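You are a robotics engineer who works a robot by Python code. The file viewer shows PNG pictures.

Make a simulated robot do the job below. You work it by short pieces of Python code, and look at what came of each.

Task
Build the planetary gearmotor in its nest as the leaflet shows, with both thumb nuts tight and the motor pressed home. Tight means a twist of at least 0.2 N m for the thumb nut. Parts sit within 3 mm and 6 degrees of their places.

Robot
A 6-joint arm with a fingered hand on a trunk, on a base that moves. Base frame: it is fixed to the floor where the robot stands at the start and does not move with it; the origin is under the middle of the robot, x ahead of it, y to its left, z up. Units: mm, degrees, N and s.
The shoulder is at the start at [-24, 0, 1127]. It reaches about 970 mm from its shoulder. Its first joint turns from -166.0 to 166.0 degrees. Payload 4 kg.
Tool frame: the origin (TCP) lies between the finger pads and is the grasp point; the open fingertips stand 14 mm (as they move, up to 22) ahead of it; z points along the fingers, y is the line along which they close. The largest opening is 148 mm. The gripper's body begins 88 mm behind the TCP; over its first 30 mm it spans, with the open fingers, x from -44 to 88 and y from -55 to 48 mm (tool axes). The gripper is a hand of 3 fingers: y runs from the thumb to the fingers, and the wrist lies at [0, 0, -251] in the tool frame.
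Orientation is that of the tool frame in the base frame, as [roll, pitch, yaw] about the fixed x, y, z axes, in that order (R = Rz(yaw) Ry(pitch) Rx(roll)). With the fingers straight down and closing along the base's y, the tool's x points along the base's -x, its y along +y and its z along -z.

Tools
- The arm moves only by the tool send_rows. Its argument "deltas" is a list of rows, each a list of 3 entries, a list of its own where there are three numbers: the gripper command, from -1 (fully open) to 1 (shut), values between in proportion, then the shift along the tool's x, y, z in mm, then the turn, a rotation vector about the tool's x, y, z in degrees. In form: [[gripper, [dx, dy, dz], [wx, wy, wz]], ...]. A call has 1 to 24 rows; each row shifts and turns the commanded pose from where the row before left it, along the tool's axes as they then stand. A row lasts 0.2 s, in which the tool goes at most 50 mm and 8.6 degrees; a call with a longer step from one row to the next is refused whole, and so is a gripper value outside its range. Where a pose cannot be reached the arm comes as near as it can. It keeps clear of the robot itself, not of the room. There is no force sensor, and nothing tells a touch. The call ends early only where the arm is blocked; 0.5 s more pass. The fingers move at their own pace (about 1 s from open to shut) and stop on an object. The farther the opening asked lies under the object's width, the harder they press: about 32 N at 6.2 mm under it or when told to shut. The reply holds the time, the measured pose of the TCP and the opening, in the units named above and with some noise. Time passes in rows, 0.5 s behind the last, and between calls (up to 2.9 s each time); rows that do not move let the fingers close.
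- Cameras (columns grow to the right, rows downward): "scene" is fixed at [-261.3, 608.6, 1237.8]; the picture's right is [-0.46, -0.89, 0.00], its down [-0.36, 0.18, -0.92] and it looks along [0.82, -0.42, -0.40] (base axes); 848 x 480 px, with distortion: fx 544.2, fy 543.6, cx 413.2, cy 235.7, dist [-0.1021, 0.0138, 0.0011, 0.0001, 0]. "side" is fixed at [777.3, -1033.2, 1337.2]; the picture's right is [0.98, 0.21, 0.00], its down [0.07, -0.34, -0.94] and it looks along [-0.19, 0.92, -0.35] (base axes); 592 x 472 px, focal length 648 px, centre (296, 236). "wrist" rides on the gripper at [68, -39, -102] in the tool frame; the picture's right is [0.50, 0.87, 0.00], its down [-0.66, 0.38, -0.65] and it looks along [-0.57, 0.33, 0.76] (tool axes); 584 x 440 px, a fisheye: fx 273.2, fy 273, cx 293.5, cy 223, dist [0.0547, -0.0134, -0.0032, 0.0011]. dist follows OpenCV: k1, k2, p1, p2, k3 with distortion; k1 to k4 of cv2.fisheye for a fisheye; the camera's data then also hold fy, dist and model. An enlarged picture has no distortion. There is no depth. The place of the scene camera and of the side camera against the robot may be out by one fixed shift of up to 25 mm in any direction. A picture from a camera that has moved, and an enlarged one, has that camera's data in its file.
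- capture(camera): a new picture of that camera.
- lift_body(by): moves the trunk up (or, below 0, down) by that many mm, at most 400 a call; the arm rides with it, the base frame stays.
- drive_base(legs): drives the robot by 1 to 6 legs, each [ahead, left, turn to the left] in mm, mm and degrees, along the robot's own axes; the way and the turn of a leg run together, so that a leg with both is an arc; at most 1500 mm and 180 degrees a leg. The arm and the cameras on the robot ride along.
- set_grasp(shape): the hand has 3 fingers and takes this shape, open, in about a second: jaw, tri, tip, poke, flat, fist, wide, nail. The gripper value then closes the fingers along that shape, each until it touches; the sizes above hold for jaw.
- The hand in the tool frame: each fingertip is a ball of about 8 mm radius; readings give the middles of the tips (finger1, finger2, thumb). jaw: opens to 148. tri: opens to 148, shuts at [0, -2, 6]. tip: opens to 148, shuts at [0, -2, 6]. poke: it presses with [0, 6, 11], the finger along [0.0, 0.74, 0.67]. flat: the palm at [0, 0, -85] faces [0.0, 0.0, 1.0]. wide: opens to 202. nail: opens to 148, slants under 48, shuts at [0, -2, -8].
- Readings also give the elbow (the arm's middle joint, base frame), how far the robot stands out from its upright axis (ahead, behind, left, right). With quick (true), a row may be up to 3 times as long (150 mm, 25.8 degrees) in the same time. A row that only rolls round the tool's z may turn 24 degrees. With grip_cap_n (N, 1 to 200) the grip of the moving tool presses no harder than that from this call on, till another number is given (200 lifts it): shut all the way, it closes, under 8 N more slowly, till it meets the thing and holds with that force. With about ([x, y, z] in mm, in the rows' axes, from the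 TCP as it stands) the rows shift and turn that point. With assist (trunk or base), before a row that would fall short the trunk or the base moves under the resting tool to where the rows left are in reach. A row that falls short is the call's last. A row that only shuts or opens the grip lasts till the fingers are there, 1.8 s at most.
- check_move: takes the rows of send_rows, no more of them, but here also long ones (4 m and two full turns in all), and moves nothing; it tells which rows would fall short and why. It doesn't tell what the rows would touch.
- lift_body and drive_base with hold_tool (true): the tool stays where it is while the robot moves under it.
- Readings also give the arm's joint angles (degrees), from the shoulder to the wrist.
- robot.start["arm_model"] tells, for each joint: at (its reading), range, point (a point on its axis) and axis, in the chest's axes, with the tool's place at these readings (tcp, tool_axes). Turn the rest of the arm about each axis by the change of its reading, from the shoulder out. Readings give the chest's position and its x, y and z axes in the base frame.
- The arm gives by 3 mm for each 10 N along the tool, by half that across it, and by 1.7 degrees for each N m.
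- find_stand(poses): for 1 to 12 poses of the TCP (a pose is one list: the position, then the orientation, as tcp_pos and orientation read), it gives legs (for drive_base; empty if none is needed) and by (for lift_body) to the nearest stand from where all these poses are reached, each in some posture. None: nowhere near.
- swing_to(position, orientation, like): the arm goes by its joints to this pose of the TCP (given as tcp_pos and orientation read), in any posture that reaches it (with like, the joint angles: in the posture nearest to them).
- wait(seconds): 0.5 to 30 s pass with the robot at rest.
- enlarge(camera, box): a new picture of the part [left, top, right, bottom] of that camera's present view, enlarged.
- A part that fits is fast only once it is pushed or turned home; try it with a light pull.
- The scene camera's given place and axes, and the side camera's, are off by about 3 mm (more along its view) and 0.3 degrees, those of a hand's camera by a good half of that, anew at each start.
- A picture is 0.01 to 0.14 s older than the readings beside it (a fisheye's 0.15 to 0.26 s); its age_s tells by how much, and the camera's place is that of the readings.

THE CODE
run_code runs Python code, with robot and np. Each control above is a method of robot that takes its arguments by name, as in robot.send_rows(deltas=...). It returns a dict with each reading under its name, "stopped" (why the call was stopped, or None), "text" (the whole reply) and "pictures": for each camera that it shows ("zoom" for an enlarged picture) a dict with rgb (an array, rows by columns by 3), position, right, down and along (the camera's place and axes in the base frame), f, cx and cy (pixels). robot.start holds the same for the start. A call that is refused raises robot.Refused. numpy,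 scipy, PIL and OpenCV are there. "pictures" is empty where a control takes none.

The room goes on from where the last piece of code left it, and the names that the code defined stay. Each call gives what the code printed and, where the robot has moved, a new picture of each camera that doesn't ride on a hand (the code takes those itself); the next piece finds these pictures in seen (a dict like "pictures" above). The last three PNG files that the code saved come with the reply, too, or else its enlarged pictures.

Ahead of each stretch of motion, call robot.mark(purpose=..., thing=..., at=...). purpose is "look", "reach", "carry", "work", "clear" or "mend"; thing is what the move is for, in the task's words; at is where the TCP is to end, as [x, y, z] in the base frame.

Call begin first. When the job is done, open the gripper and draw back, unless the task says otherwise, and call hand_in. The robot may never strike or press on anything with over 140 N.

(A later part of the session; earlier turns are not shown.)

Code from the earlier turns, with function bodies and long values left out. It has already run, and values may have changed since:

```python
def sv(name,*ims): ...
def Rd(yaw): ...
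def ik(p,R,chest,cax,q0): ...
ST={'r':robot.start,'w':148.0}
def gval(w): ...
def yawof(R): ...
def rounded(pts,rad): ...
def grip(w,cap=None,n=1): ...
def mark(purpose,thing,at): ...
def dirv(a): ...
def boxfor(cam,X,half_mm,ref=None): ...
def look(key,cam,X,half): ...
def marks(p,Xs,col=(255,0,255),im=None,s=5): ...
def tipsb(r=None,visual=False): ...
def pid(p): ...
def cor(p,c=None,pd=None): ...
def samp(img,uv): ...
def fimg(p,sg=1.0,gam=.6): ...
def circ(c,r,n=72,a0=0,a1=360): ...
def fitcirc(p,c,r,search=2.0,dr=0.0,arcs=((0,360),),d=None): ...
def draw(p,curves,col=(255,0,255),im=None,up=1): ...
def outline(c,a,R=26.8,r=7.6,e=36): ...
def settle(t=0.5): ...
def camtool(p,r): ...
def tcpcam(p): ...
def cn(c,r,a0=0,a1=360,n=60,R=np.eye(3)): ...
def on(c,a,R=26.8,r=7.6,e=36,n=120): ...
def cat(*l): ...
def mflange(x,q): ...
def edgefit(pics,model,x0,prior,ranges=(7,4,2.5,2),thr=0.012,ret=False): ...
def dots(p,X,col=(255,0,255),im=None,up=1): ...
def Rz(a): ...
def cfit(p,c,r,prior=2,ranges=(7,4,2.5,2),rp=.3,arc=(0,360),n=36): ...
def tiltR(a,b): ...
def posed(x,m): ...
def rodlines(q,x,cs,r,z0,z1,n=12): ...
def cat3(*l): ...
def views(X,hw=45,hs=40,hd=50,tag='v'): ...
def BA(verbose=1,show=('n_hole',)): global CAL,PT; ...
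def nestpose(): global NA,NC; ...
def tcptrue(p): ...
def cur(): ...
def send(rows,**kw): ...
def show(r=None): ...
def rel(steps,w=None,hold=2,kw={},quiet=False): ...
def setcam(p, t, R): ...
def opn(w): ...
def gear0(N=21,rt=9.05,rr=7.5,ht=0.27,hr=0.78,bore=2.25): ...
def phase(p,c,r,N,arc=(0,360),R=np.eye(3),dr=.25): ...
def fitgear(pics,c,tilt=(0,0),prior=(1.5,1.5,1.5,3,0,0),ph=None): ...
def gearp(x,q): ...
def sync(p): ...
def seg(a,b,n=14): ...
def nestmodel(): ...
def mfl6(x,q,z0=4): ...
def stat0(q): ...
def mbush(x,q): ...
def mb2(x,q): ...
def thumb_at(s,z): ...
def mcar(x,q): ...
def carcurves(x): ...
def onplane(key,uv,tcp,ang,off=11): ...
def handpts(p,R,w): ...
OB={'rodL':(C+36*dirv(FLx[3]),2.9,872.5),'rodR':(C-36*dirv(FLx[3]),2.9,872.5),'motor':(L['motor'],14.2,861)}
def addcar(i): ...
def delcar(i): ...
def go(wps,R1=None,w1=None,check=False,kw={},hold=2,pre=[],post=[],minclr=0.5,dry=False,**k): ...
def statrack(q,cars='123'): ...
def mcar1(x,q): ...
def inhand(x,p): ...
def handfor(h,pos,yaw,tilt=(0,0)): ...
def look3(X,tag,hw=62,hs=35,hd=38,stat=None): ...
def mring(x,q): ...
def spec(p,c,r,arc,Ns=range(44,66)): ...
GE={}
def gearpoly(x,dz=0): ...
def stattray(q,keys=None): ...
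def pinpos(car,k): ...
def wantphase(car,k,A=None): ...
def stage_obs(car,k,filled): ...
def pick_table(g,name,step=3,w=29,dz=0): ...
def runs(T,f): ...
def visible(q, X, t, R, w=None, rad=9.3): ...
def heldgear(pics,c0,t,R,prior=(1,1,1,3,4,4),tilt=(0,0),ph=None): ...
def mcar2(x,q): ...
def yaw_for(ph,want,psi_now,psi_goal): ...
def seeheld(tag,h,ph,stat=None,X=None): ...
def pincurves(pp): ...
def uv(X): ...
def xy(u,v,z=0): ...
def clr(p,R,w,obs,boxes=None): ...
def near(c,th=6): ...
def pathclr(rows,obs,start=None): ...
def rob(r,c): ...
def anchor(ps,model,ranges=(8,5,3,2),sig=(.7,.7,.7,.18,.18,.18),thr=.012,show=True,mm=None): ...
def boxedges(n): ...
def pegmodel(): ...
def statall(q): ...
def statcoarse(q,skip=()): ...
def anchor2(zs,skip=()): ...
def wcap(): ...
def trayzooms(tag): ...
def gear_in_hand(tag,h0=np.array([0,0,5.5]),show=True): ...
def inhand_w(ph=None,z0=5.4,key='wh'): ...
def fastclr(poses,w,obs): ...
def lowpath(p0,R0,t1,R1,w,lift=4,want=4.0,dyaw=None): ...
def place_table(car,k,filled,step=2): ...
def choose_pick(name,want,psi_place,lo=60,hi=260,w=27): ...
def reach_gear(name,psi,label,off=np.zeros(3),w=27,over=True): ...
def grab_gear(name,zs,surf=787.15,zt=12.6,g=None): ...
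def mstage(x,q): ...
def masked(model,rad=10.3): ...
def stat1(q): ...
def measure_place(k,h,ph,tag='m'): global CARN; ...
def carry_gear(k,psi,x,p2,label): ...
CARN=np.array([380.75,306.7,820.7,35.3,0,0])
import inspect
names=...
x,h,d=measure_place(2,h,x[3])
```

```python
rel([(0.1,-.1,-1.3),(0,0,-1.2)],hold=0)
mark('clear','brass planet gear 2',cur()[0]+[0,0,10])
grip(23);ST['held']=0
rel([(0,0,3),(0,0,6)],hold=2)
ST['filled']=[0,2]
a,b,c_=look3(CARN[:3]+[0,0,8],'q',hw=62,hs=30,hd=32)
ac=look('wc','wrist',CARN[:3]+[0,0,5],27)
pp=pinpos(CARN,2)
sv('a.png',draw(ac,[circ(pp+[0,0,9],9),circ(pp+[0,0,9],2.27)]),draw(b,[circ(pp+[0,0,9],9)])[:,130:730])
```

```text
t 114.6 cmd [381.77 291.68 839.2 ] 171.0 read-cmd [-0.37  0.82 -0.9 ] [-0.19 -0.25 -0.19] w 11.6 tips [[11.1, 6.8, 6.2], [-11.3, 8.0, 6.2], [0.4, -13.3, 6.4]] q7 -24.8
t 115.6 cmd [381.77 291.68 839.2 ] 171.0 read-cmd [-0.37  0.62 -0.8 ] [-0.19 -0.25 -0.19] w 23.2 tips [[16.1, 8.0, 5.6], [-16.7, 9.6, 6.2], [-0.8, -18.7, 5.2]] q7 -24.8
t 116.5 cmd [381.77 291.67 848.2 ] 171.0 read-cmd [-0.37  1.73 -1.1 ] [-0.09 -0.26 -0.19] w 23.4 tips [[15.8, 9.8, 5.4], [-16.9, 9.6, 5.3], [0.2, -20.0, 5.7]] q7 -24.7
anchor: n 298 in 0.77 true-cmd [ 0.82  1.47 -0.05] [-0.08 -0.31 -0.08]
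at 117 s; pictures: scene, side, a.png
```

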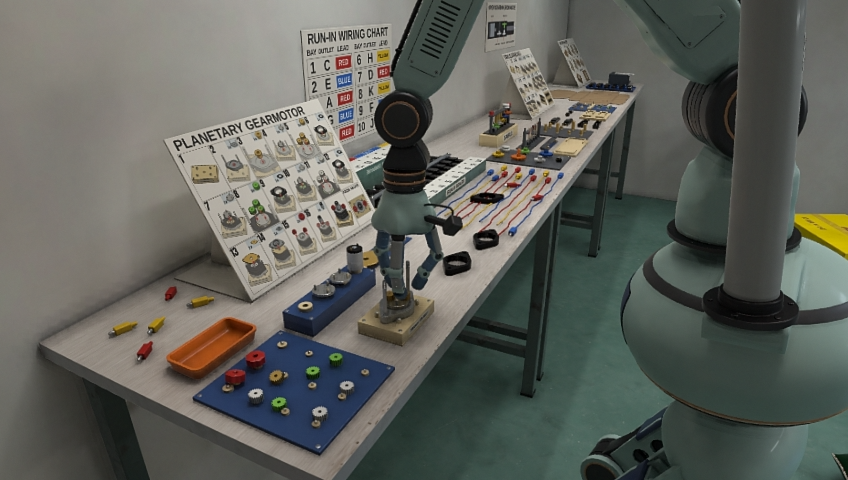

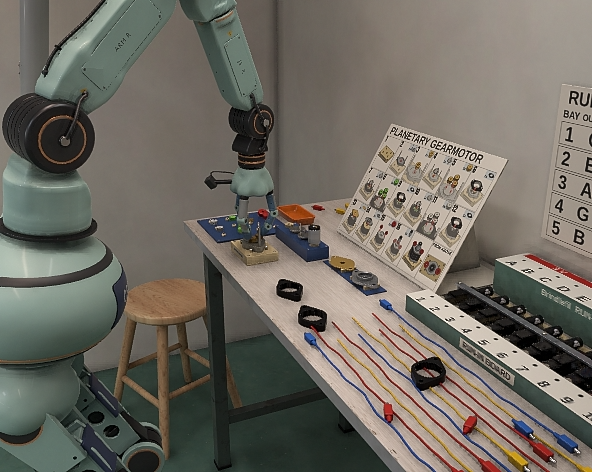

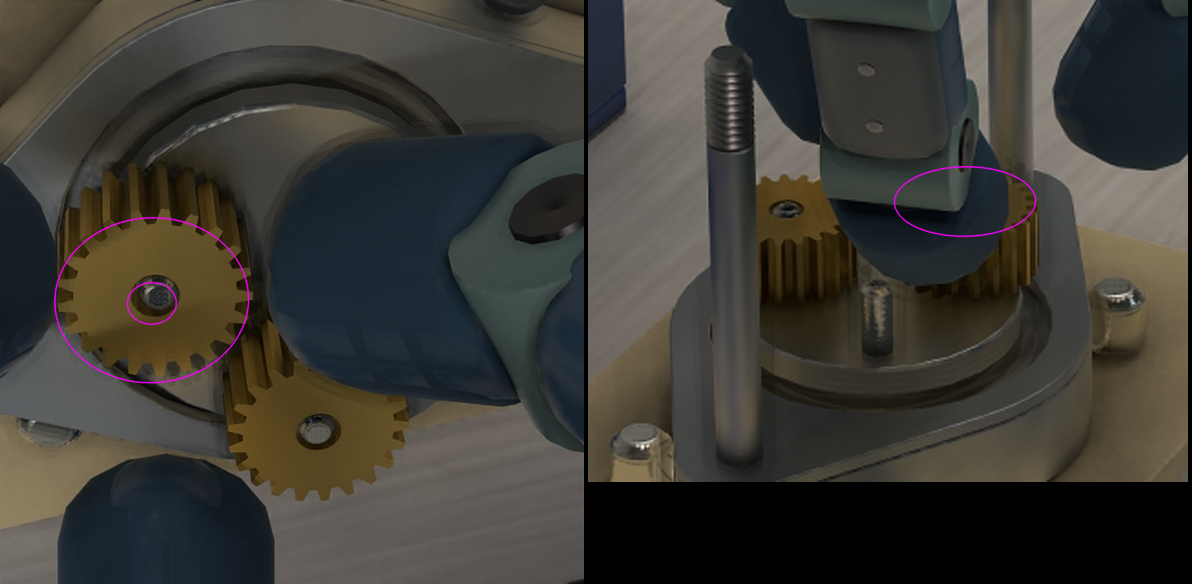

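```python
for psi in range(110,200,6):
    o={n:v for n,v in OB.items() if n!='Y3'};g=GE['Y3'][:3]+1.5*dirv(124)
    c=clr(np.r_[g[:2],787.15+12.8],Rd(psi),27,o,['rack']);k=min(c,key=c.get);print(psi,k,round(c[k],1),end=' | ')
print()
zs,a=reach_gear('Y3',129,'brass planet gear 3',off=1.5*dirv(124))
x,s=fitgear(a,GE['Y3'][:3],tilt=GE['Y3'][4:6],prior=(1.5,1.5,1.5,3,3,3));print(x,s)
b=look('sp','scene',GE['Y3'][:3],35)
sv('a.png',draw(a,[gearpoly(x),gearpoly(x,-9)]),draw(b,[gearpoly(x)])[:,130:730])
```

```text
110 nutB -4.8 | 116 pY3b -2.2 | 122 pY3b -0.8 | 128 pY3b 0.6 | 134 W1 0.2 | 140 W1 -2.3 | 146 W1 -4.5 | 152 nutA -6.1 | 158 nutA -8.1 | 164 nutA -8.8 | 170 nutA -8.9 | 176 nutA -8.7 | 182 nutA -7.4 | 188 nutA -5.0 | 194 pY3b -4.9 | 
clearance {'rodL': 4.4}
14 rows; t 119.4 cmd [312.5  514.7  812.82] 129.0 read-cmd [ 1.    1.1  -2.12] [-0.3  -0.11 -0.4 ] w 26.9 tips [[17.8, 10.1, 6.2], [-19.0, 10.7, 6.1], [0.0, -21.0, 5.6]] q7 39.0
anchor: n 1046 in 0.99 true-cmd [ 0.64 -0.03 -1.25] [-0.14 -0.33 -0.1 ]
[312.99 513.55 798.14  14.35 -14.17  -9.71] (1.0, 0.08)
at 119 s; pictures: scene, side, a.png
```

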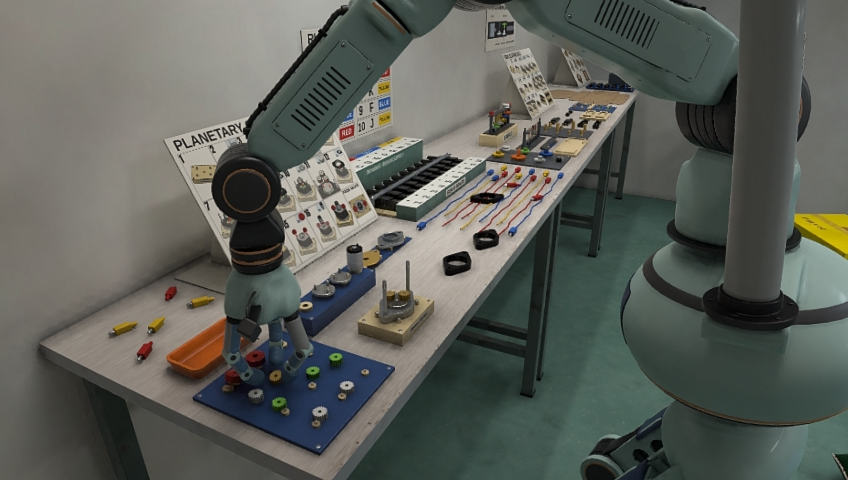

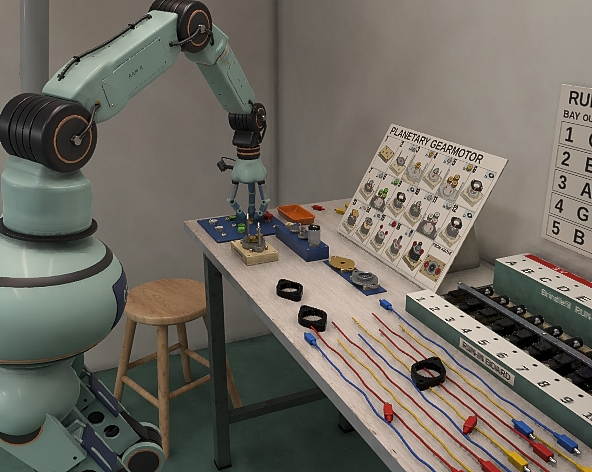

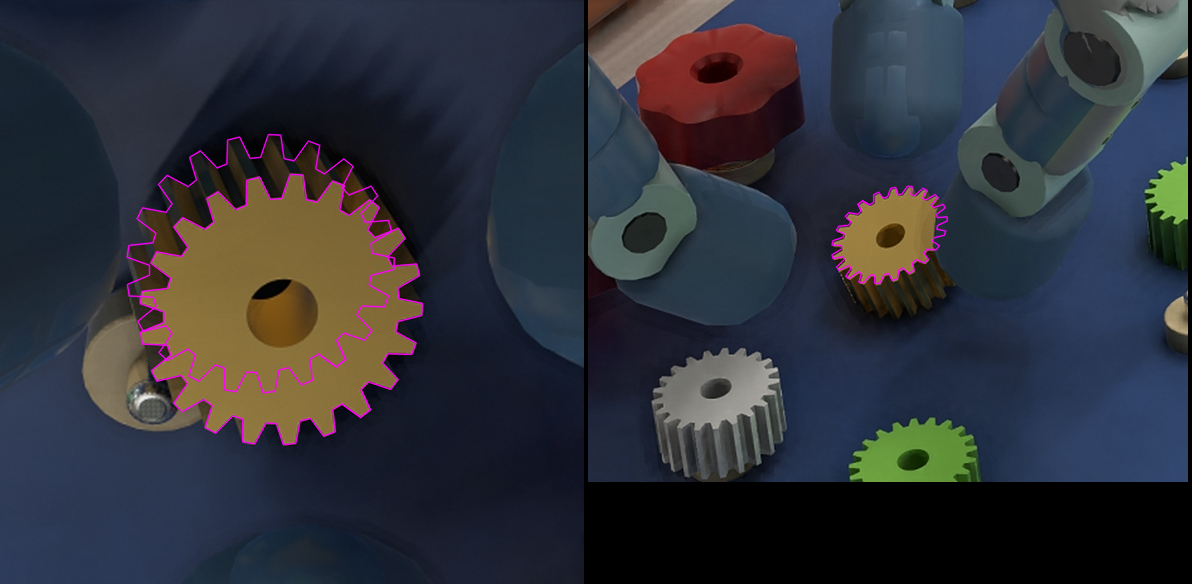

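```python
GE['Y3']=x.copy()
o={n:v for n,v in OB.items() if n in('W1','nutA','nutB','pY3','pY3b','G3')}
for psi in (127,129,131,133):
  print(psi,end=': ')
  for c,w in(((312.8,513.9),25),((312.8,513.9),19),((311.7,517.0),19),((311.7,517.0),14)):
    cc=clr(np.r_[c,787.15+14.0],Rd(psi),w,o);print({k:round(v,1) for k,v in cc.items() if v<3},end=' | ')
  print()
```

```text
127: {'pY3': np.float64(2.1), 'pY3b': np.float64(0.2)} | {'pY3': np.float64(0.1), 'pY3b': np.float64(-1.4)} | {'pY3': np.float64(1.1), 'pY3b': np.float64(-0.6)} | {'pY3': np.float64(0.4), 'pY3b': np.float64(-1.1)} | 
129: {'pY3': np.float64(2.6), 'pY3b': np.float64(0.7)} | {'pY3': np.float64(0.6), 'pY3b': np.float64(-1.0)} | {'W1': np.float64(2.6), 'pY3': np.float64(1.7), 'pY3b': np.float64(-0.1)} | {'W1': np.float64(2.9), 'pY3': np.float64(1.0), 'pY3b': np.float64(-0.7)} | 
131: {'W1': np.float64(2.6), 'pY3b': np.float64(1.1)} | {'pY3': np.float64(1.0), 'pY3b': np.float64(-0.6)} | {'W1': np.float64(1.8), 'pY3': np.float64(2.2), 'pY3b': np.float64(0.4)} | {'W1': np.float64(2.1), 'pY3': np.float64(1.5), 'pY3b': np.float64(-0.3)} | 
133: {'W1': np.float64(1.7), 'pY3b': np.float64(1.5)} | {'W1': np.float64(2.2), 'pY3': np.float64(1.5), 'pY3b': np.float64(-0.2)} | {'W1': np.float64(0.9), 'pY3': np.float64(2.8), 'pY3b': np.float64(0.9), 'nutA': np.float64(2.8)} | {'W1': np.float64(1.3), 'pY3': np.float64(2.0), 'pY3b': np.float64(0.2)} |
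at 119 s; pictures: none, as the robot has not moved
```

```python
sync(zs[0]);p,R=cur();d=np.r_[312.5,514.3,787.15+14.2]-p
mark('reach','brass planet gear 3',[311.3,517,800])
rel([(d[0],d[1],d[2]*.35,2,25),(0,0,d[2]*.42,2,24),(0,0,d[2]*.23,0,23),(-.3,.7,0,0,21),(-.45,1,0,0,19.5),(-.45,1,0,0,19)],hold=2,kw={'grip_cap_n':5})
wcap();zs=trayzooms('p');t,R=anchor2(zs,skip=('Y3',));a=look('wp','wrist',[312,516,796],16)
b=look('sp','scene',GE['Y3'][:3],30)
x,s=fitgear(a,[312,515.5,796.2],prior=(1.5,1.5,1.5,3,5,5));print(x,s)
sv('a.png',draw(a,[gearpoly(x)]),draw(b,[gearpoly(x)])[:,130:730])
```

```text
t 121.4 cmd [311.3  517.   801.35] 132.9 read-cmd [-0.6   1.4   0.75] [-0.24  0.29  0.2 ] w 19.4 tips [[16.5, 9.0, 5.7], [-16.1, 8.6, 6.0], [0.3, -18.1, 5.8]] q7 35.1
anchor: n 729 in 0.97 true-cmd [0.84 0.16 0.97] [-0.03  0.03  0.27]
[313.2  514.47 796.9    5.35  -2.54  -2.34] (0.22, 1.07)
at 121 s; pictures: scene, side, a.png
```

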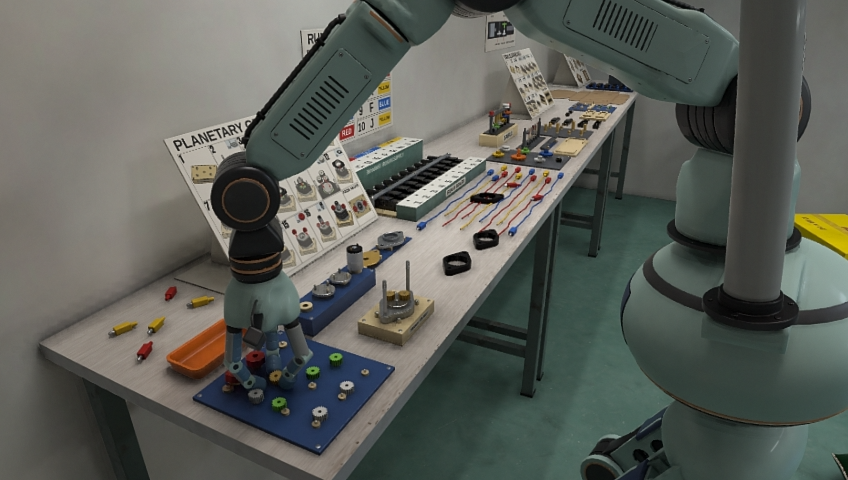

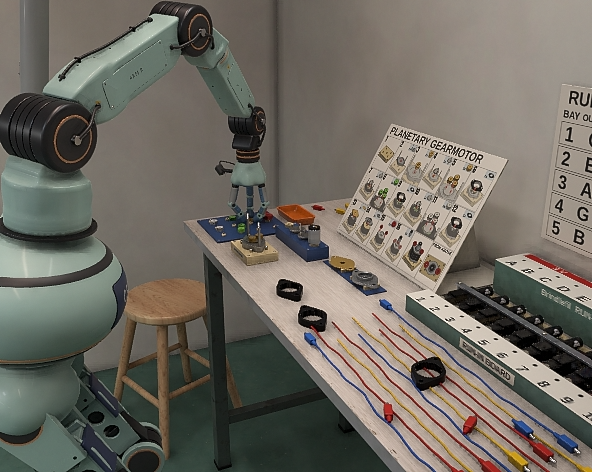

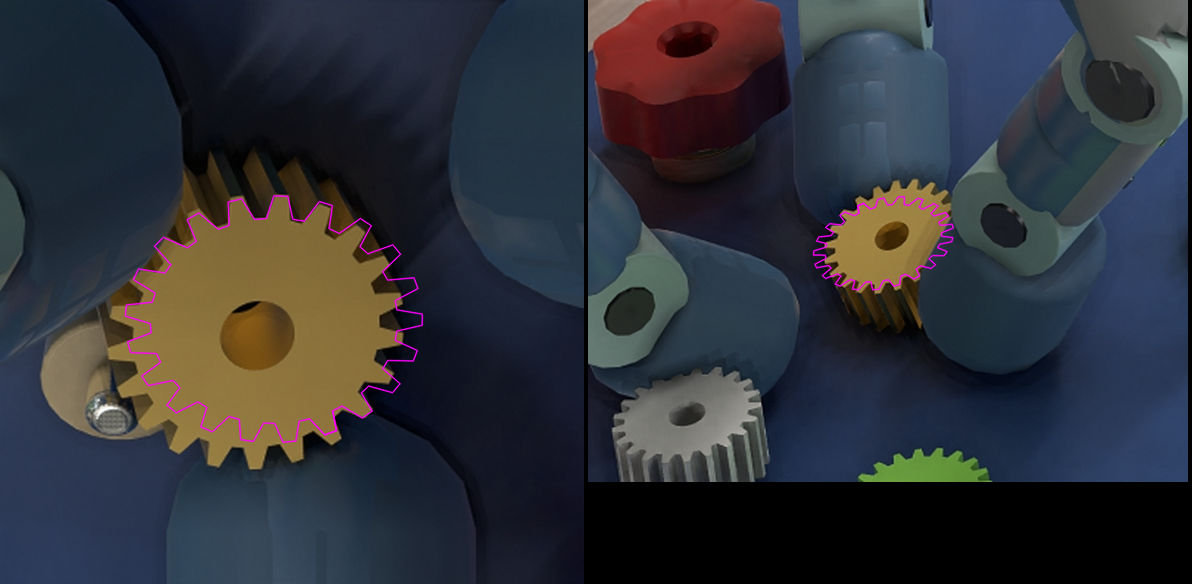

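```python
rel([(-.3,.3,-1.0,0,17.4),(-.2,.3,-.3,0,15.8)],hold=2,kw={'grip_cap_n':5})
wcap();zs=trayzooms('p');t,R=anchor2(zs,skip=('Y3',));a=look('wp','wrist',[312,516,796],16)
b=look('sp','scene',GE['Y3'][:3],30)
c,r,s=fitcirc(a,[312,516.5,796.5],2.27,search=3.0);print(c,r,s)
x,s=heldgear([a],c,t,R,prior=(1,1,1.5,3,10,10),tilt=(-5,-4));print(x,s,t)
sv('a.png',draw(a,[gearpoly(x)]),draw(b,[gearpoly(x)])[:,130:730])
```

```text
t 122.6 cmd [310.8  517.6  800.05] 132.9 read-cmd [1.2  0.5  0.85] [-0.24  0.29  0.2 ] w 17.8 tips [[8.8, 6.6, 3.1], [-13.4, 9.6, 4.8], [-0.4, -15.2, 5.2]] q7 35.1
anchor: n 736 in 0.97 true-cmd [ 0.78 -0.32  1.34] [-0.03  0.02  0.29]
[313.67 514.58 796.5 ] 2.27 0.3589379
[312.42 515.12 797.81  16.65 -13.8   -8.24] (0.97, 0.06) [311.58 517.28 801.39]
at 123 s; pictures: scene, side, a.png
```

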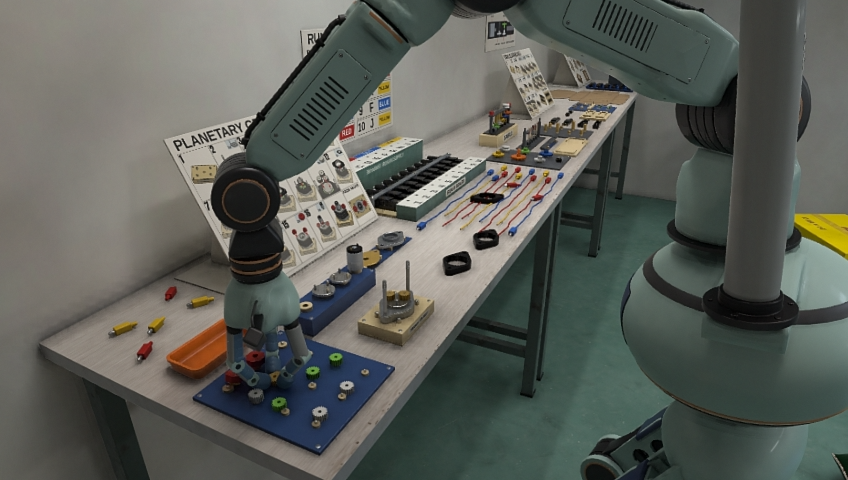

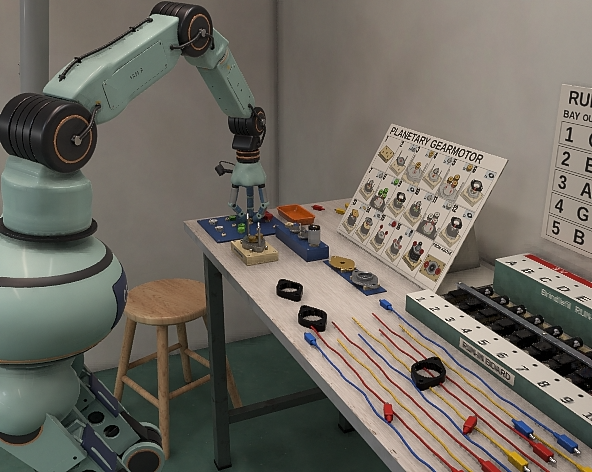

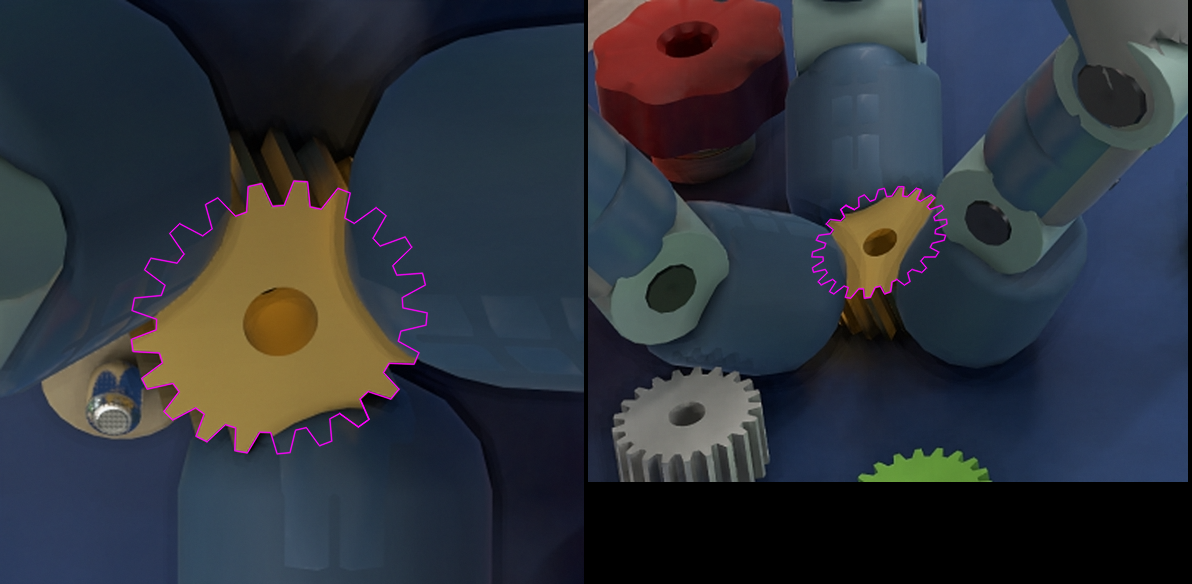

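```python
sync(zs[0]);p,R=cur()
print({k:round(v,1) for k,v in clr(p+[-.7,2.3,0],Rd(129),21,o).items() if v<4})
rel([(-.35,1.15,0,-2,15.8),(-.35,1.15,0,-2,15.8),(0,0,0,0,21.5)],hold=2,kw={'grip_cap_n':5})
wcap();zs=trayzooms('p');t,R=anchor2(zs,skip=('Y3',));a=look('wp','wrist',[311.5,518,796],16)
b=look('sp','scene',GE['Y3'][:3],30)
c,r,s=fitcirc(a,[311.5,517.5,796.5],2.27,search=3.5);print(c,r,s)
x,s=heldgear([a],c,t,R,prior=(1,1,1.5,3,10,10),tilt=(-2,-2));print(x,s,t)
sv('a.png',draw(a,[gearpoly(x)]),draw(b,[gearpoly(x)])[:,130:730])
```

```text
{'W1': np.float64(1.6), 'pY3': np.float64(3.5), 'pY3b': np.float64(1.6), 'nutA': np.float64(3.3)}
t 124.2 cmd [310.88 519.58 801.39] 129.2 read-cmd [-0.38  1.42 -1.39] [-0.12  0.35 -0.29] w 20.4 tips [[9.7, 6.9, 2.8], [-14.1, 8.7, 5.6], [0.1, -16.7, 5.0]] q7 39.4
anchor: n 709 in 0.97 true-cmd [-0.29 -0.   -0.61] [ 0.01  0.02 -0.21]
[311.99 516.04 796.5 ] 2.27 0.423719
[311.21 516.46 797.3   12.14  -9.15  -5.88] (1.0, 0.02) [310.59 519.58 800.77]
at 124 s; pictures: scene, side, a.png
```

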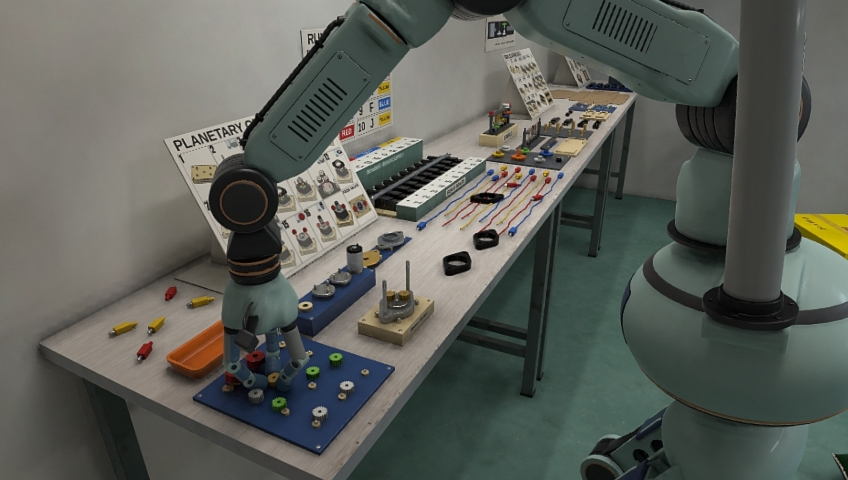

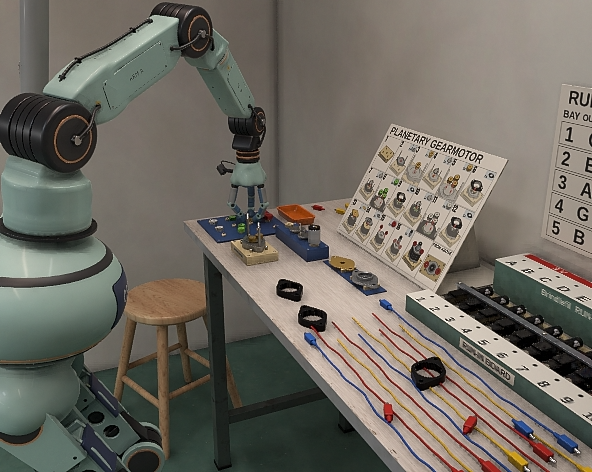

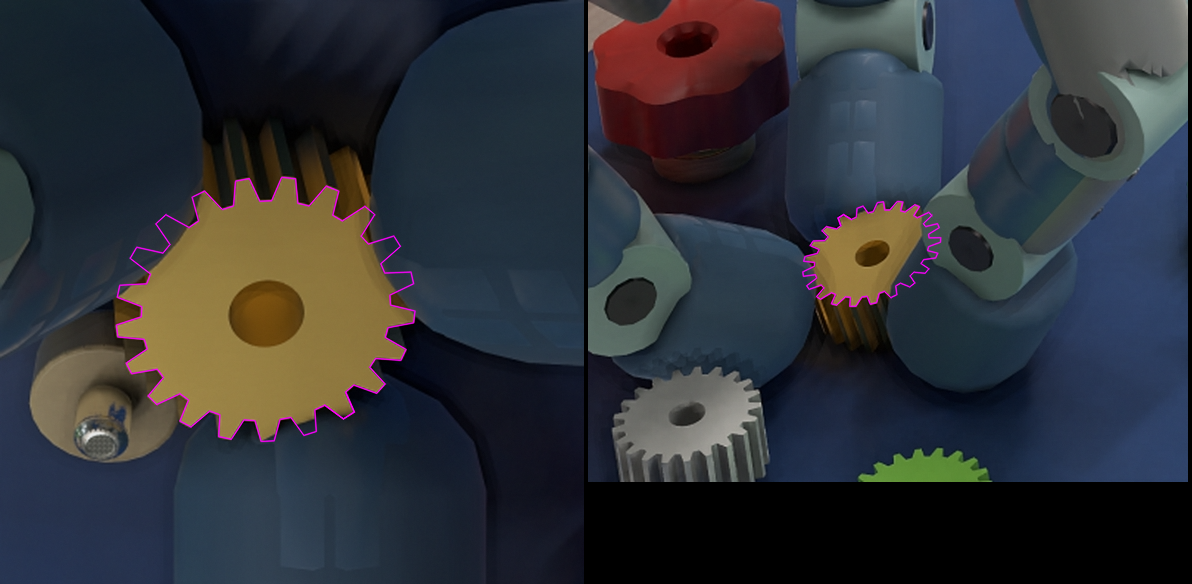

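```python
rel([(.2,-1.0,1.2,0,24.6),(.2,-1.0,1.0,0,24.6)],hold=2)
wcap();zs=trayzooms('p');t,R=anchor2(zs,skip=('Y3',));a=look('wp','wrist',[311.5,517,796],16)
b=look('sp','scene',GE['Y3'][:3],30)
c,r,s=fitcirc(a,[311.5,516,796.3],2.27,search=3.5);print(c,r,s)
x,s=heldgear([a],c,t,R,prior=(1,1,1.5,3,10,10),tilt=(-2,-2));print(x,s,t)
sv('a.png',draw(a,[gearpoly(x)]),draw(b,[gearpoly(x)])[:,130:730])
```

```text
t 125.2 cmd [311.28 517.58 803.59] 129.2 read-cmd [-1.18  2.22 -0.19] [-0.12  0.35 -0.29] w 23.6 tips [[16.2, 8.2, 5.9], [-16.9, 11.6, 5.5], [-0.1, -20.1, 6.0]] q7 39.3
anchor: n 704 in 0.98 true-cmd [-0.21  0.64 -0.7 ] [ 0.06  0.03 -0.22]
[311.5  515.37 796.3 ] 2.27 0.62620914
[311.68 515.29 796.07  13.02  -0.02  -0.13] (1.0, 0.05) [311.07 518.22 802.89]
at 125 s; pictures: scene, side, a.png
```

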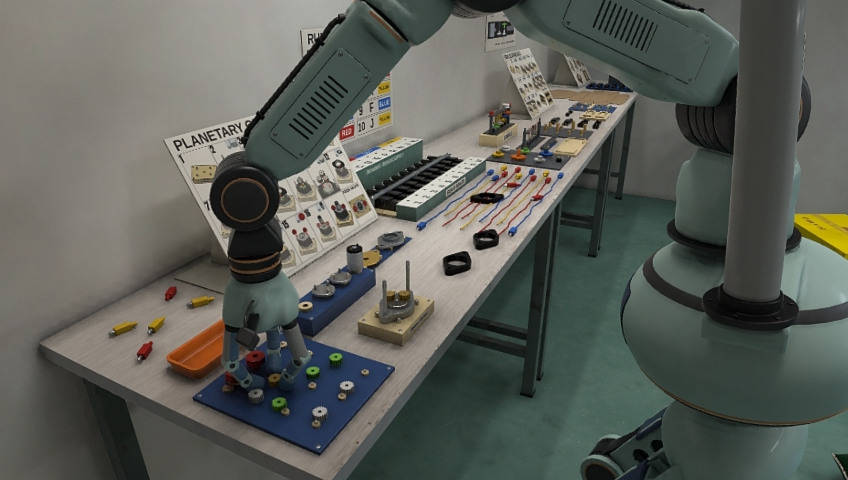

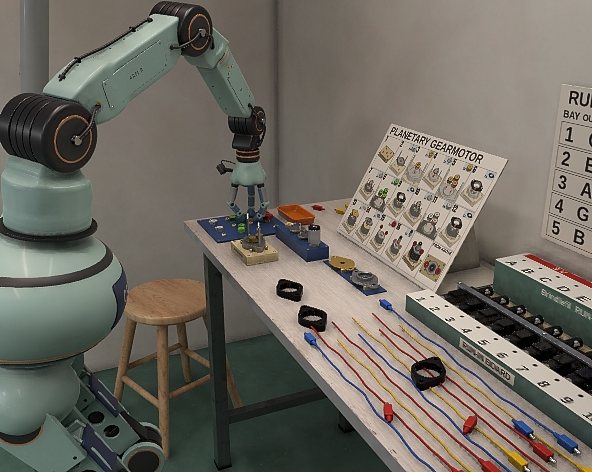

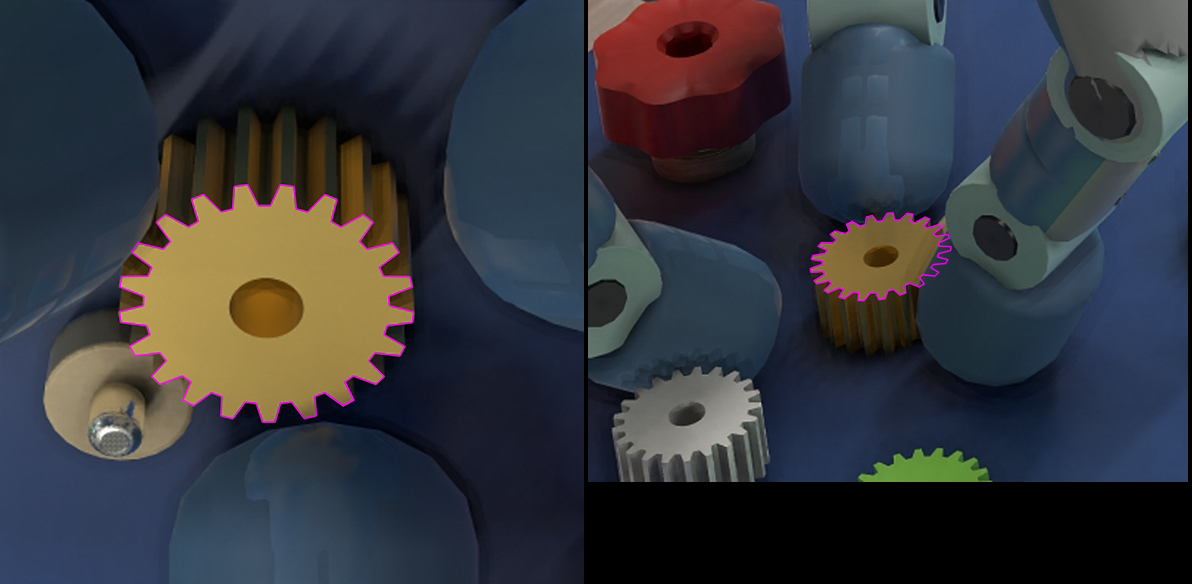

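```python
GE['Y3']=np.r_[311.55,515.35,796.15,x[3],0,0]
sync(zs[0]);p,R=cur();d=np.r_[311.6,515.5,787.15+12.6]-p
print({k:round(v,1) for k,v in clr(np.r_[311.6,515.5,801],Rd(135),23,o).items() if v<4},{k:round(v,1) for k,v in clr(np.r_[311.6,515.5,801],Rd(135),14,o).items() if v<4})
mark('reach','brass planet gear 3',p+d)
rel([(d[0]*.6,d[1]*.6-.3,0,3,24.6),(d[0]*.4,d[1]*.4,d[2]*.5,3),(0,0,d[2]*.5)],hold=0)
grip(0,cap=5);ST['held']=12.5
rel([(0,0,0),(0,0,0),(0,0,1.5),(0,0,2.5),(0,0,3.5)],hold=1)
wcap();p2,x=inhand_w()
b=look('sp','scene',cur()[0]-[0,0,8],30)
sv('a.png',draw(p2,[gearpoly(x)]),draw(b,[gearpoly(x)])[:,130:730])
```

```text
{'W1': np.float64(-0.3), 'pY3': np.float64(3.2), 'pY3b': np.float64(1.2), 'nutA': np.float64(2.8)} {'W1': np.float64(0.7), 'pY3': np.float64(1.1), 'pY3b': np.float64(-0.6), 'nutA': np.float64(3.3)}
t 126.0 cmd [311.6  515.2  799.75] 135.0 read-cmd [-1.2   1.    0.95] [ 0.    0.23 -0.07] w 23.9 tips [[17.5, 9.7, 6.1], [-16.4, 9.4, 6.0], [-0.1, -20.1, 6.0]] q7 33.1
t 126.7 cmd [311.6  515.2  799.75] 135.0 read-cmd [-1.6   0.7   1.45] [0.   0.23 0.03] w 10.2 tips [[12.8, 6.8, 6.1], [-13.0, 8.0, 6.7], [-0.5, -13.2, 7.3]] q7 33.2
t 128.3 cmd [311.6  515.2  807.25] 135.0 read-cmd [ 0.9   0.5  -0.65] [-0.14  0.09 -0.07] w 14.0 tips [[12.2, 6.5, 5.2], [-12.0, 7.7, 5.0], [-0.3, -13.7, 4.5]] q7 33.2
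in hand [0.42 0.42 5.2 ] on plane [0.29 0.5 ] tilt [-0.67  0.61] ph 13.1 (0.96, 0.05)
at 128 s; pictures: scene, side, a.png
```

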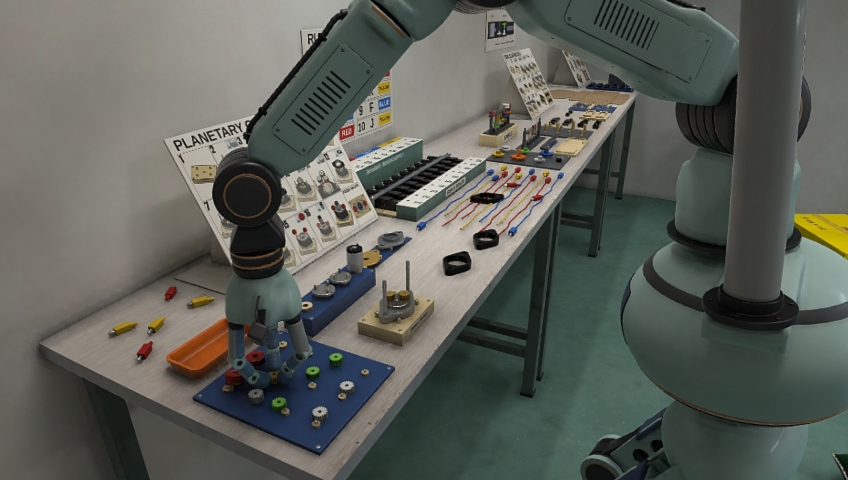

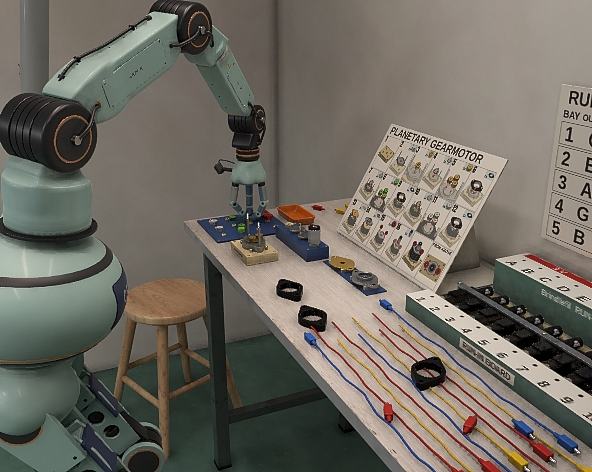

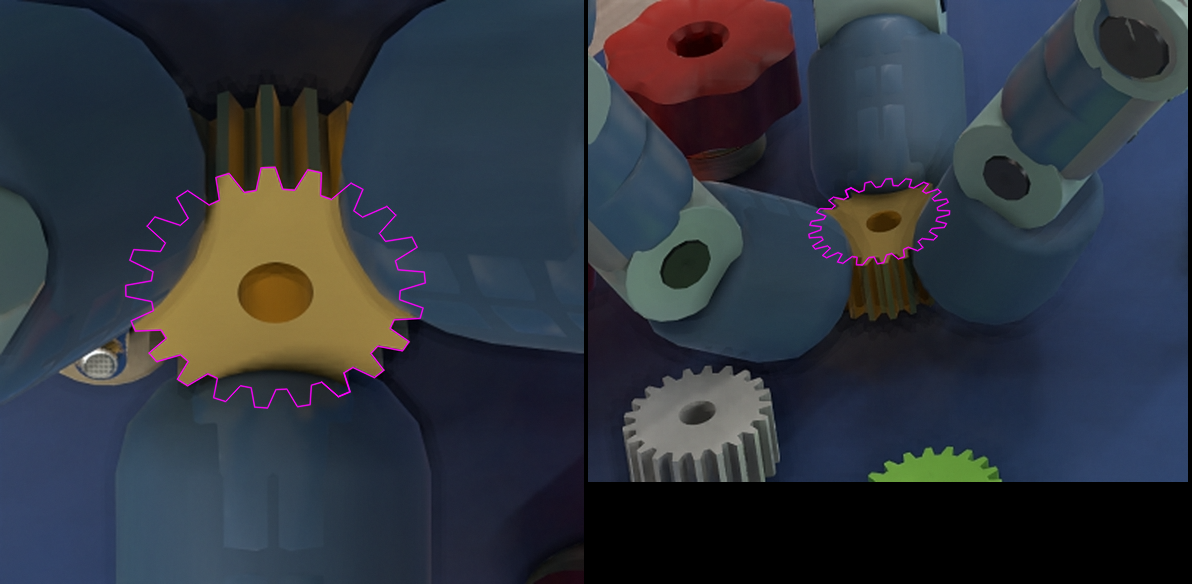

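```python
GE.pop('Y3',None)
T=place_table(CARN,1,[0,2]);print(T[T[:,2]>2.2].round(1).tolist())
print('want',wantphase(CARN,1),'rot for 187:',yaw_for(x[3],wantphase(CARN,1),135,187)+135)
```

```text
[[64.0, 5.5, 2.4], [66.0, 6.2, 2.6], [68.0, 6.9, 2.9], [70.0, 7.6, 2.9], [72.0, 8.2, 2.6], [74.0, 8.8, 2.4], [184.0, 5.5, 2.4], [186.0, 6.2, 2.6], [188.0, 6.9, 2.9], [190.0, 7.6, 2.9], [192.0, 8.2, 2.6], [194.0, 8.8, 2.4]]
want 5.372534349050923 rot for 187: 178.68110712972674
at 128 s; pictures: none, as the robot has not moved
```

```python
x,h,d=carry_gear(1,189,x,p2,'brass planet gear 3')
```

```text
phase error left 5.3
low path: clearance 6.3 length 355 from 226
clearance {'W1': 5.3, 'pY3': 3.7, 'pY3b': 4.3}
22 rows; t 132.8 cmd [369.23 311.02 846.31] 190.5 read-cmd [-1.43 -0.62  0.69] [-0.21 -0.01 -0.48] w 14.0 tips [[12.2, 6.5, 5.2], [-12.0, 7.7, 5.0], [-0.3, -13.7, 4.5]] q7 -35.0
anchor: n 275 in 0.79 true-cmd [ 0.25 -0.13  0.36] [-0.15 -0.19 -0.23]
carrier(w) [380.87 307.02 821.5   35.61] (0.79, 0.19)
carrier(all) [381.06 307.21 821.11  35.34] (0.57, 0.51)
in hand [0.41 0.42 5.54] on plane [0.5  0.37] tilt [ 0.22 -0.48] ph 16.9 (0.93, 0.2)
bottom-pin top [ 0.14 -1.25  1.83] phase 16.9 want 10.8
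at 133 s; pictures: scene, side, a.png
```

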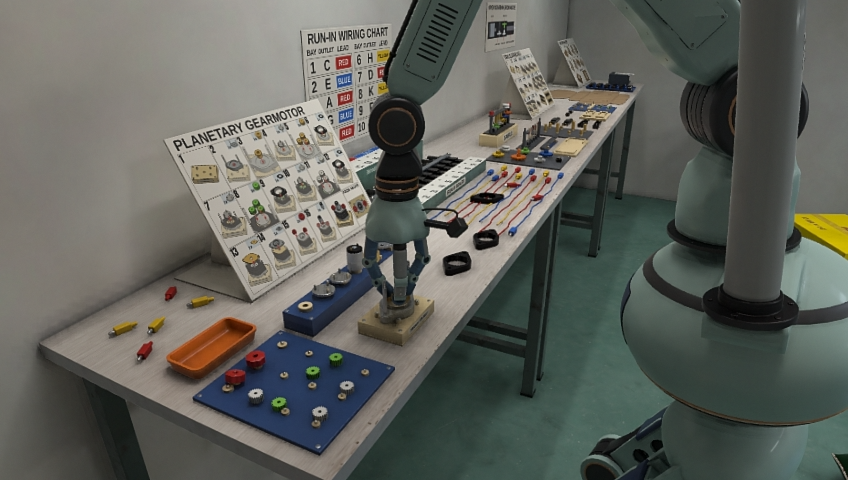

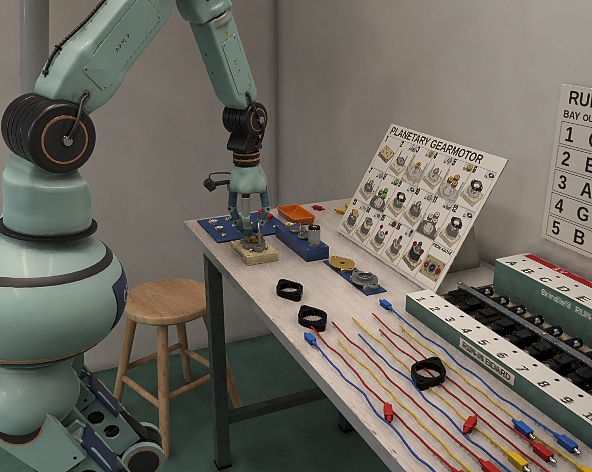

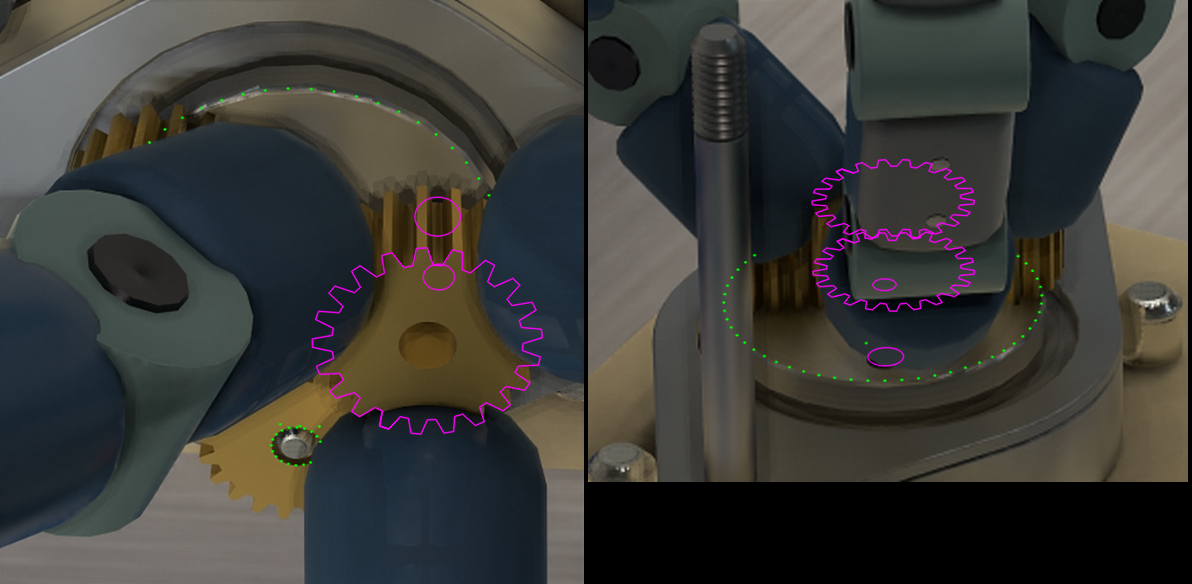

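```python
pp=pinpos(CARN,1)
b=look('s1','scene',pp+[0,0,3],14);c_=look('d1','side',CARN[:3]+[0,0,7],26)
g=lambda im:(255*(im/255.)**.6).astype(np.uint8)
cv=[circ(pp,2),circ(pp+[0,0,9.3],1.3)]
cv2_=cv+[circ(pinpos(CARN,k)+[0,0,9],9) for k in(0,2)]
sv('a.png',draw(b,cv,im=g(b['rgb']))[:,130:730],draw(c_,cv2_,im=g(c_['rgb'])))
aw=look('w1','wrist',pinpos(CARN,0)+[0,0,9],8)
sv('b.png',g(b['rgb'])[:,130:730],draw(aw,[circ(pinpos(CARN,0)+[0,0,9.3],1.3)],im=g(aw['rgb'])))
```

```text
at 133 s; pictures: a.png, b.png
```

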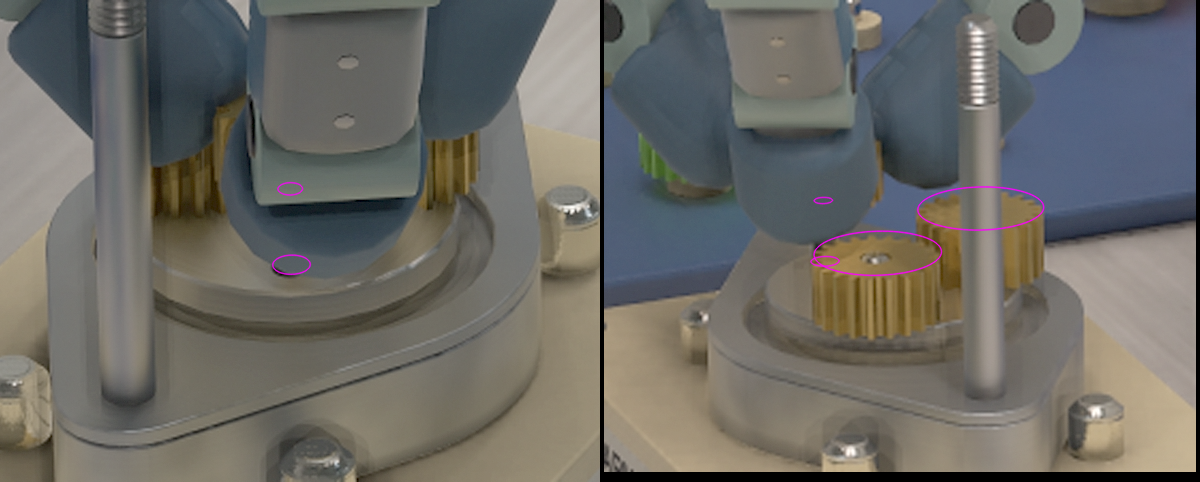

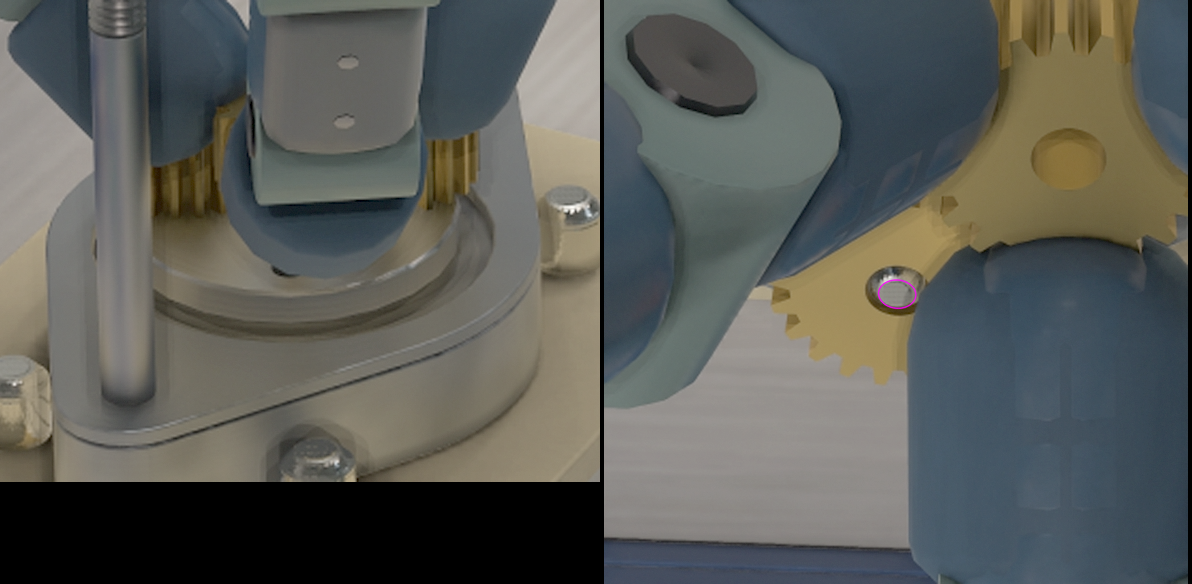

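```python
mark('carry','brass planet gear 3',cur()[0]+[-.15,1.3,-4.8])
rel([(-.15,1.35,-.4,-2),(0,0,-.9,-2),(0,0,-1.6),(0,0,-1.7)])
x,h,d=measure_place(1,h,x[3]-4)
```

```text
t 134.1 cmd [369.08 312.37 841.71] 186.5 read-cmd [-1.78  0.23 -0.41] [-0.22  0.11 -0.08] w 14.0 tips [[12.2, 6.5, 5.2], [-12.0, 7.7, 5.0], [-0.3, -13.7, 4.5]] q7 -30.8
anchor: n 259 in 0.8 true-cmd [-0.01  0.24  0.02] [-0.29 -0.14 -0.02]
carrier(w) [380.93 306.86 821.31  36.57] (0.76, 0.23)
carrier(all) [381.05 307.03 821.04  36.17] (0.45, 0.55)
in hand [0.54 0.39 5.31] on plane [0.49 0.42] tilt [-0.92 -1.49] ph 13.0 (0.96, 0.17)
bottom-pin top [-0.15  0.63 -2.76] phase 13.0 want 9.4
at 134 s; pictures: scene, side, a.png
```

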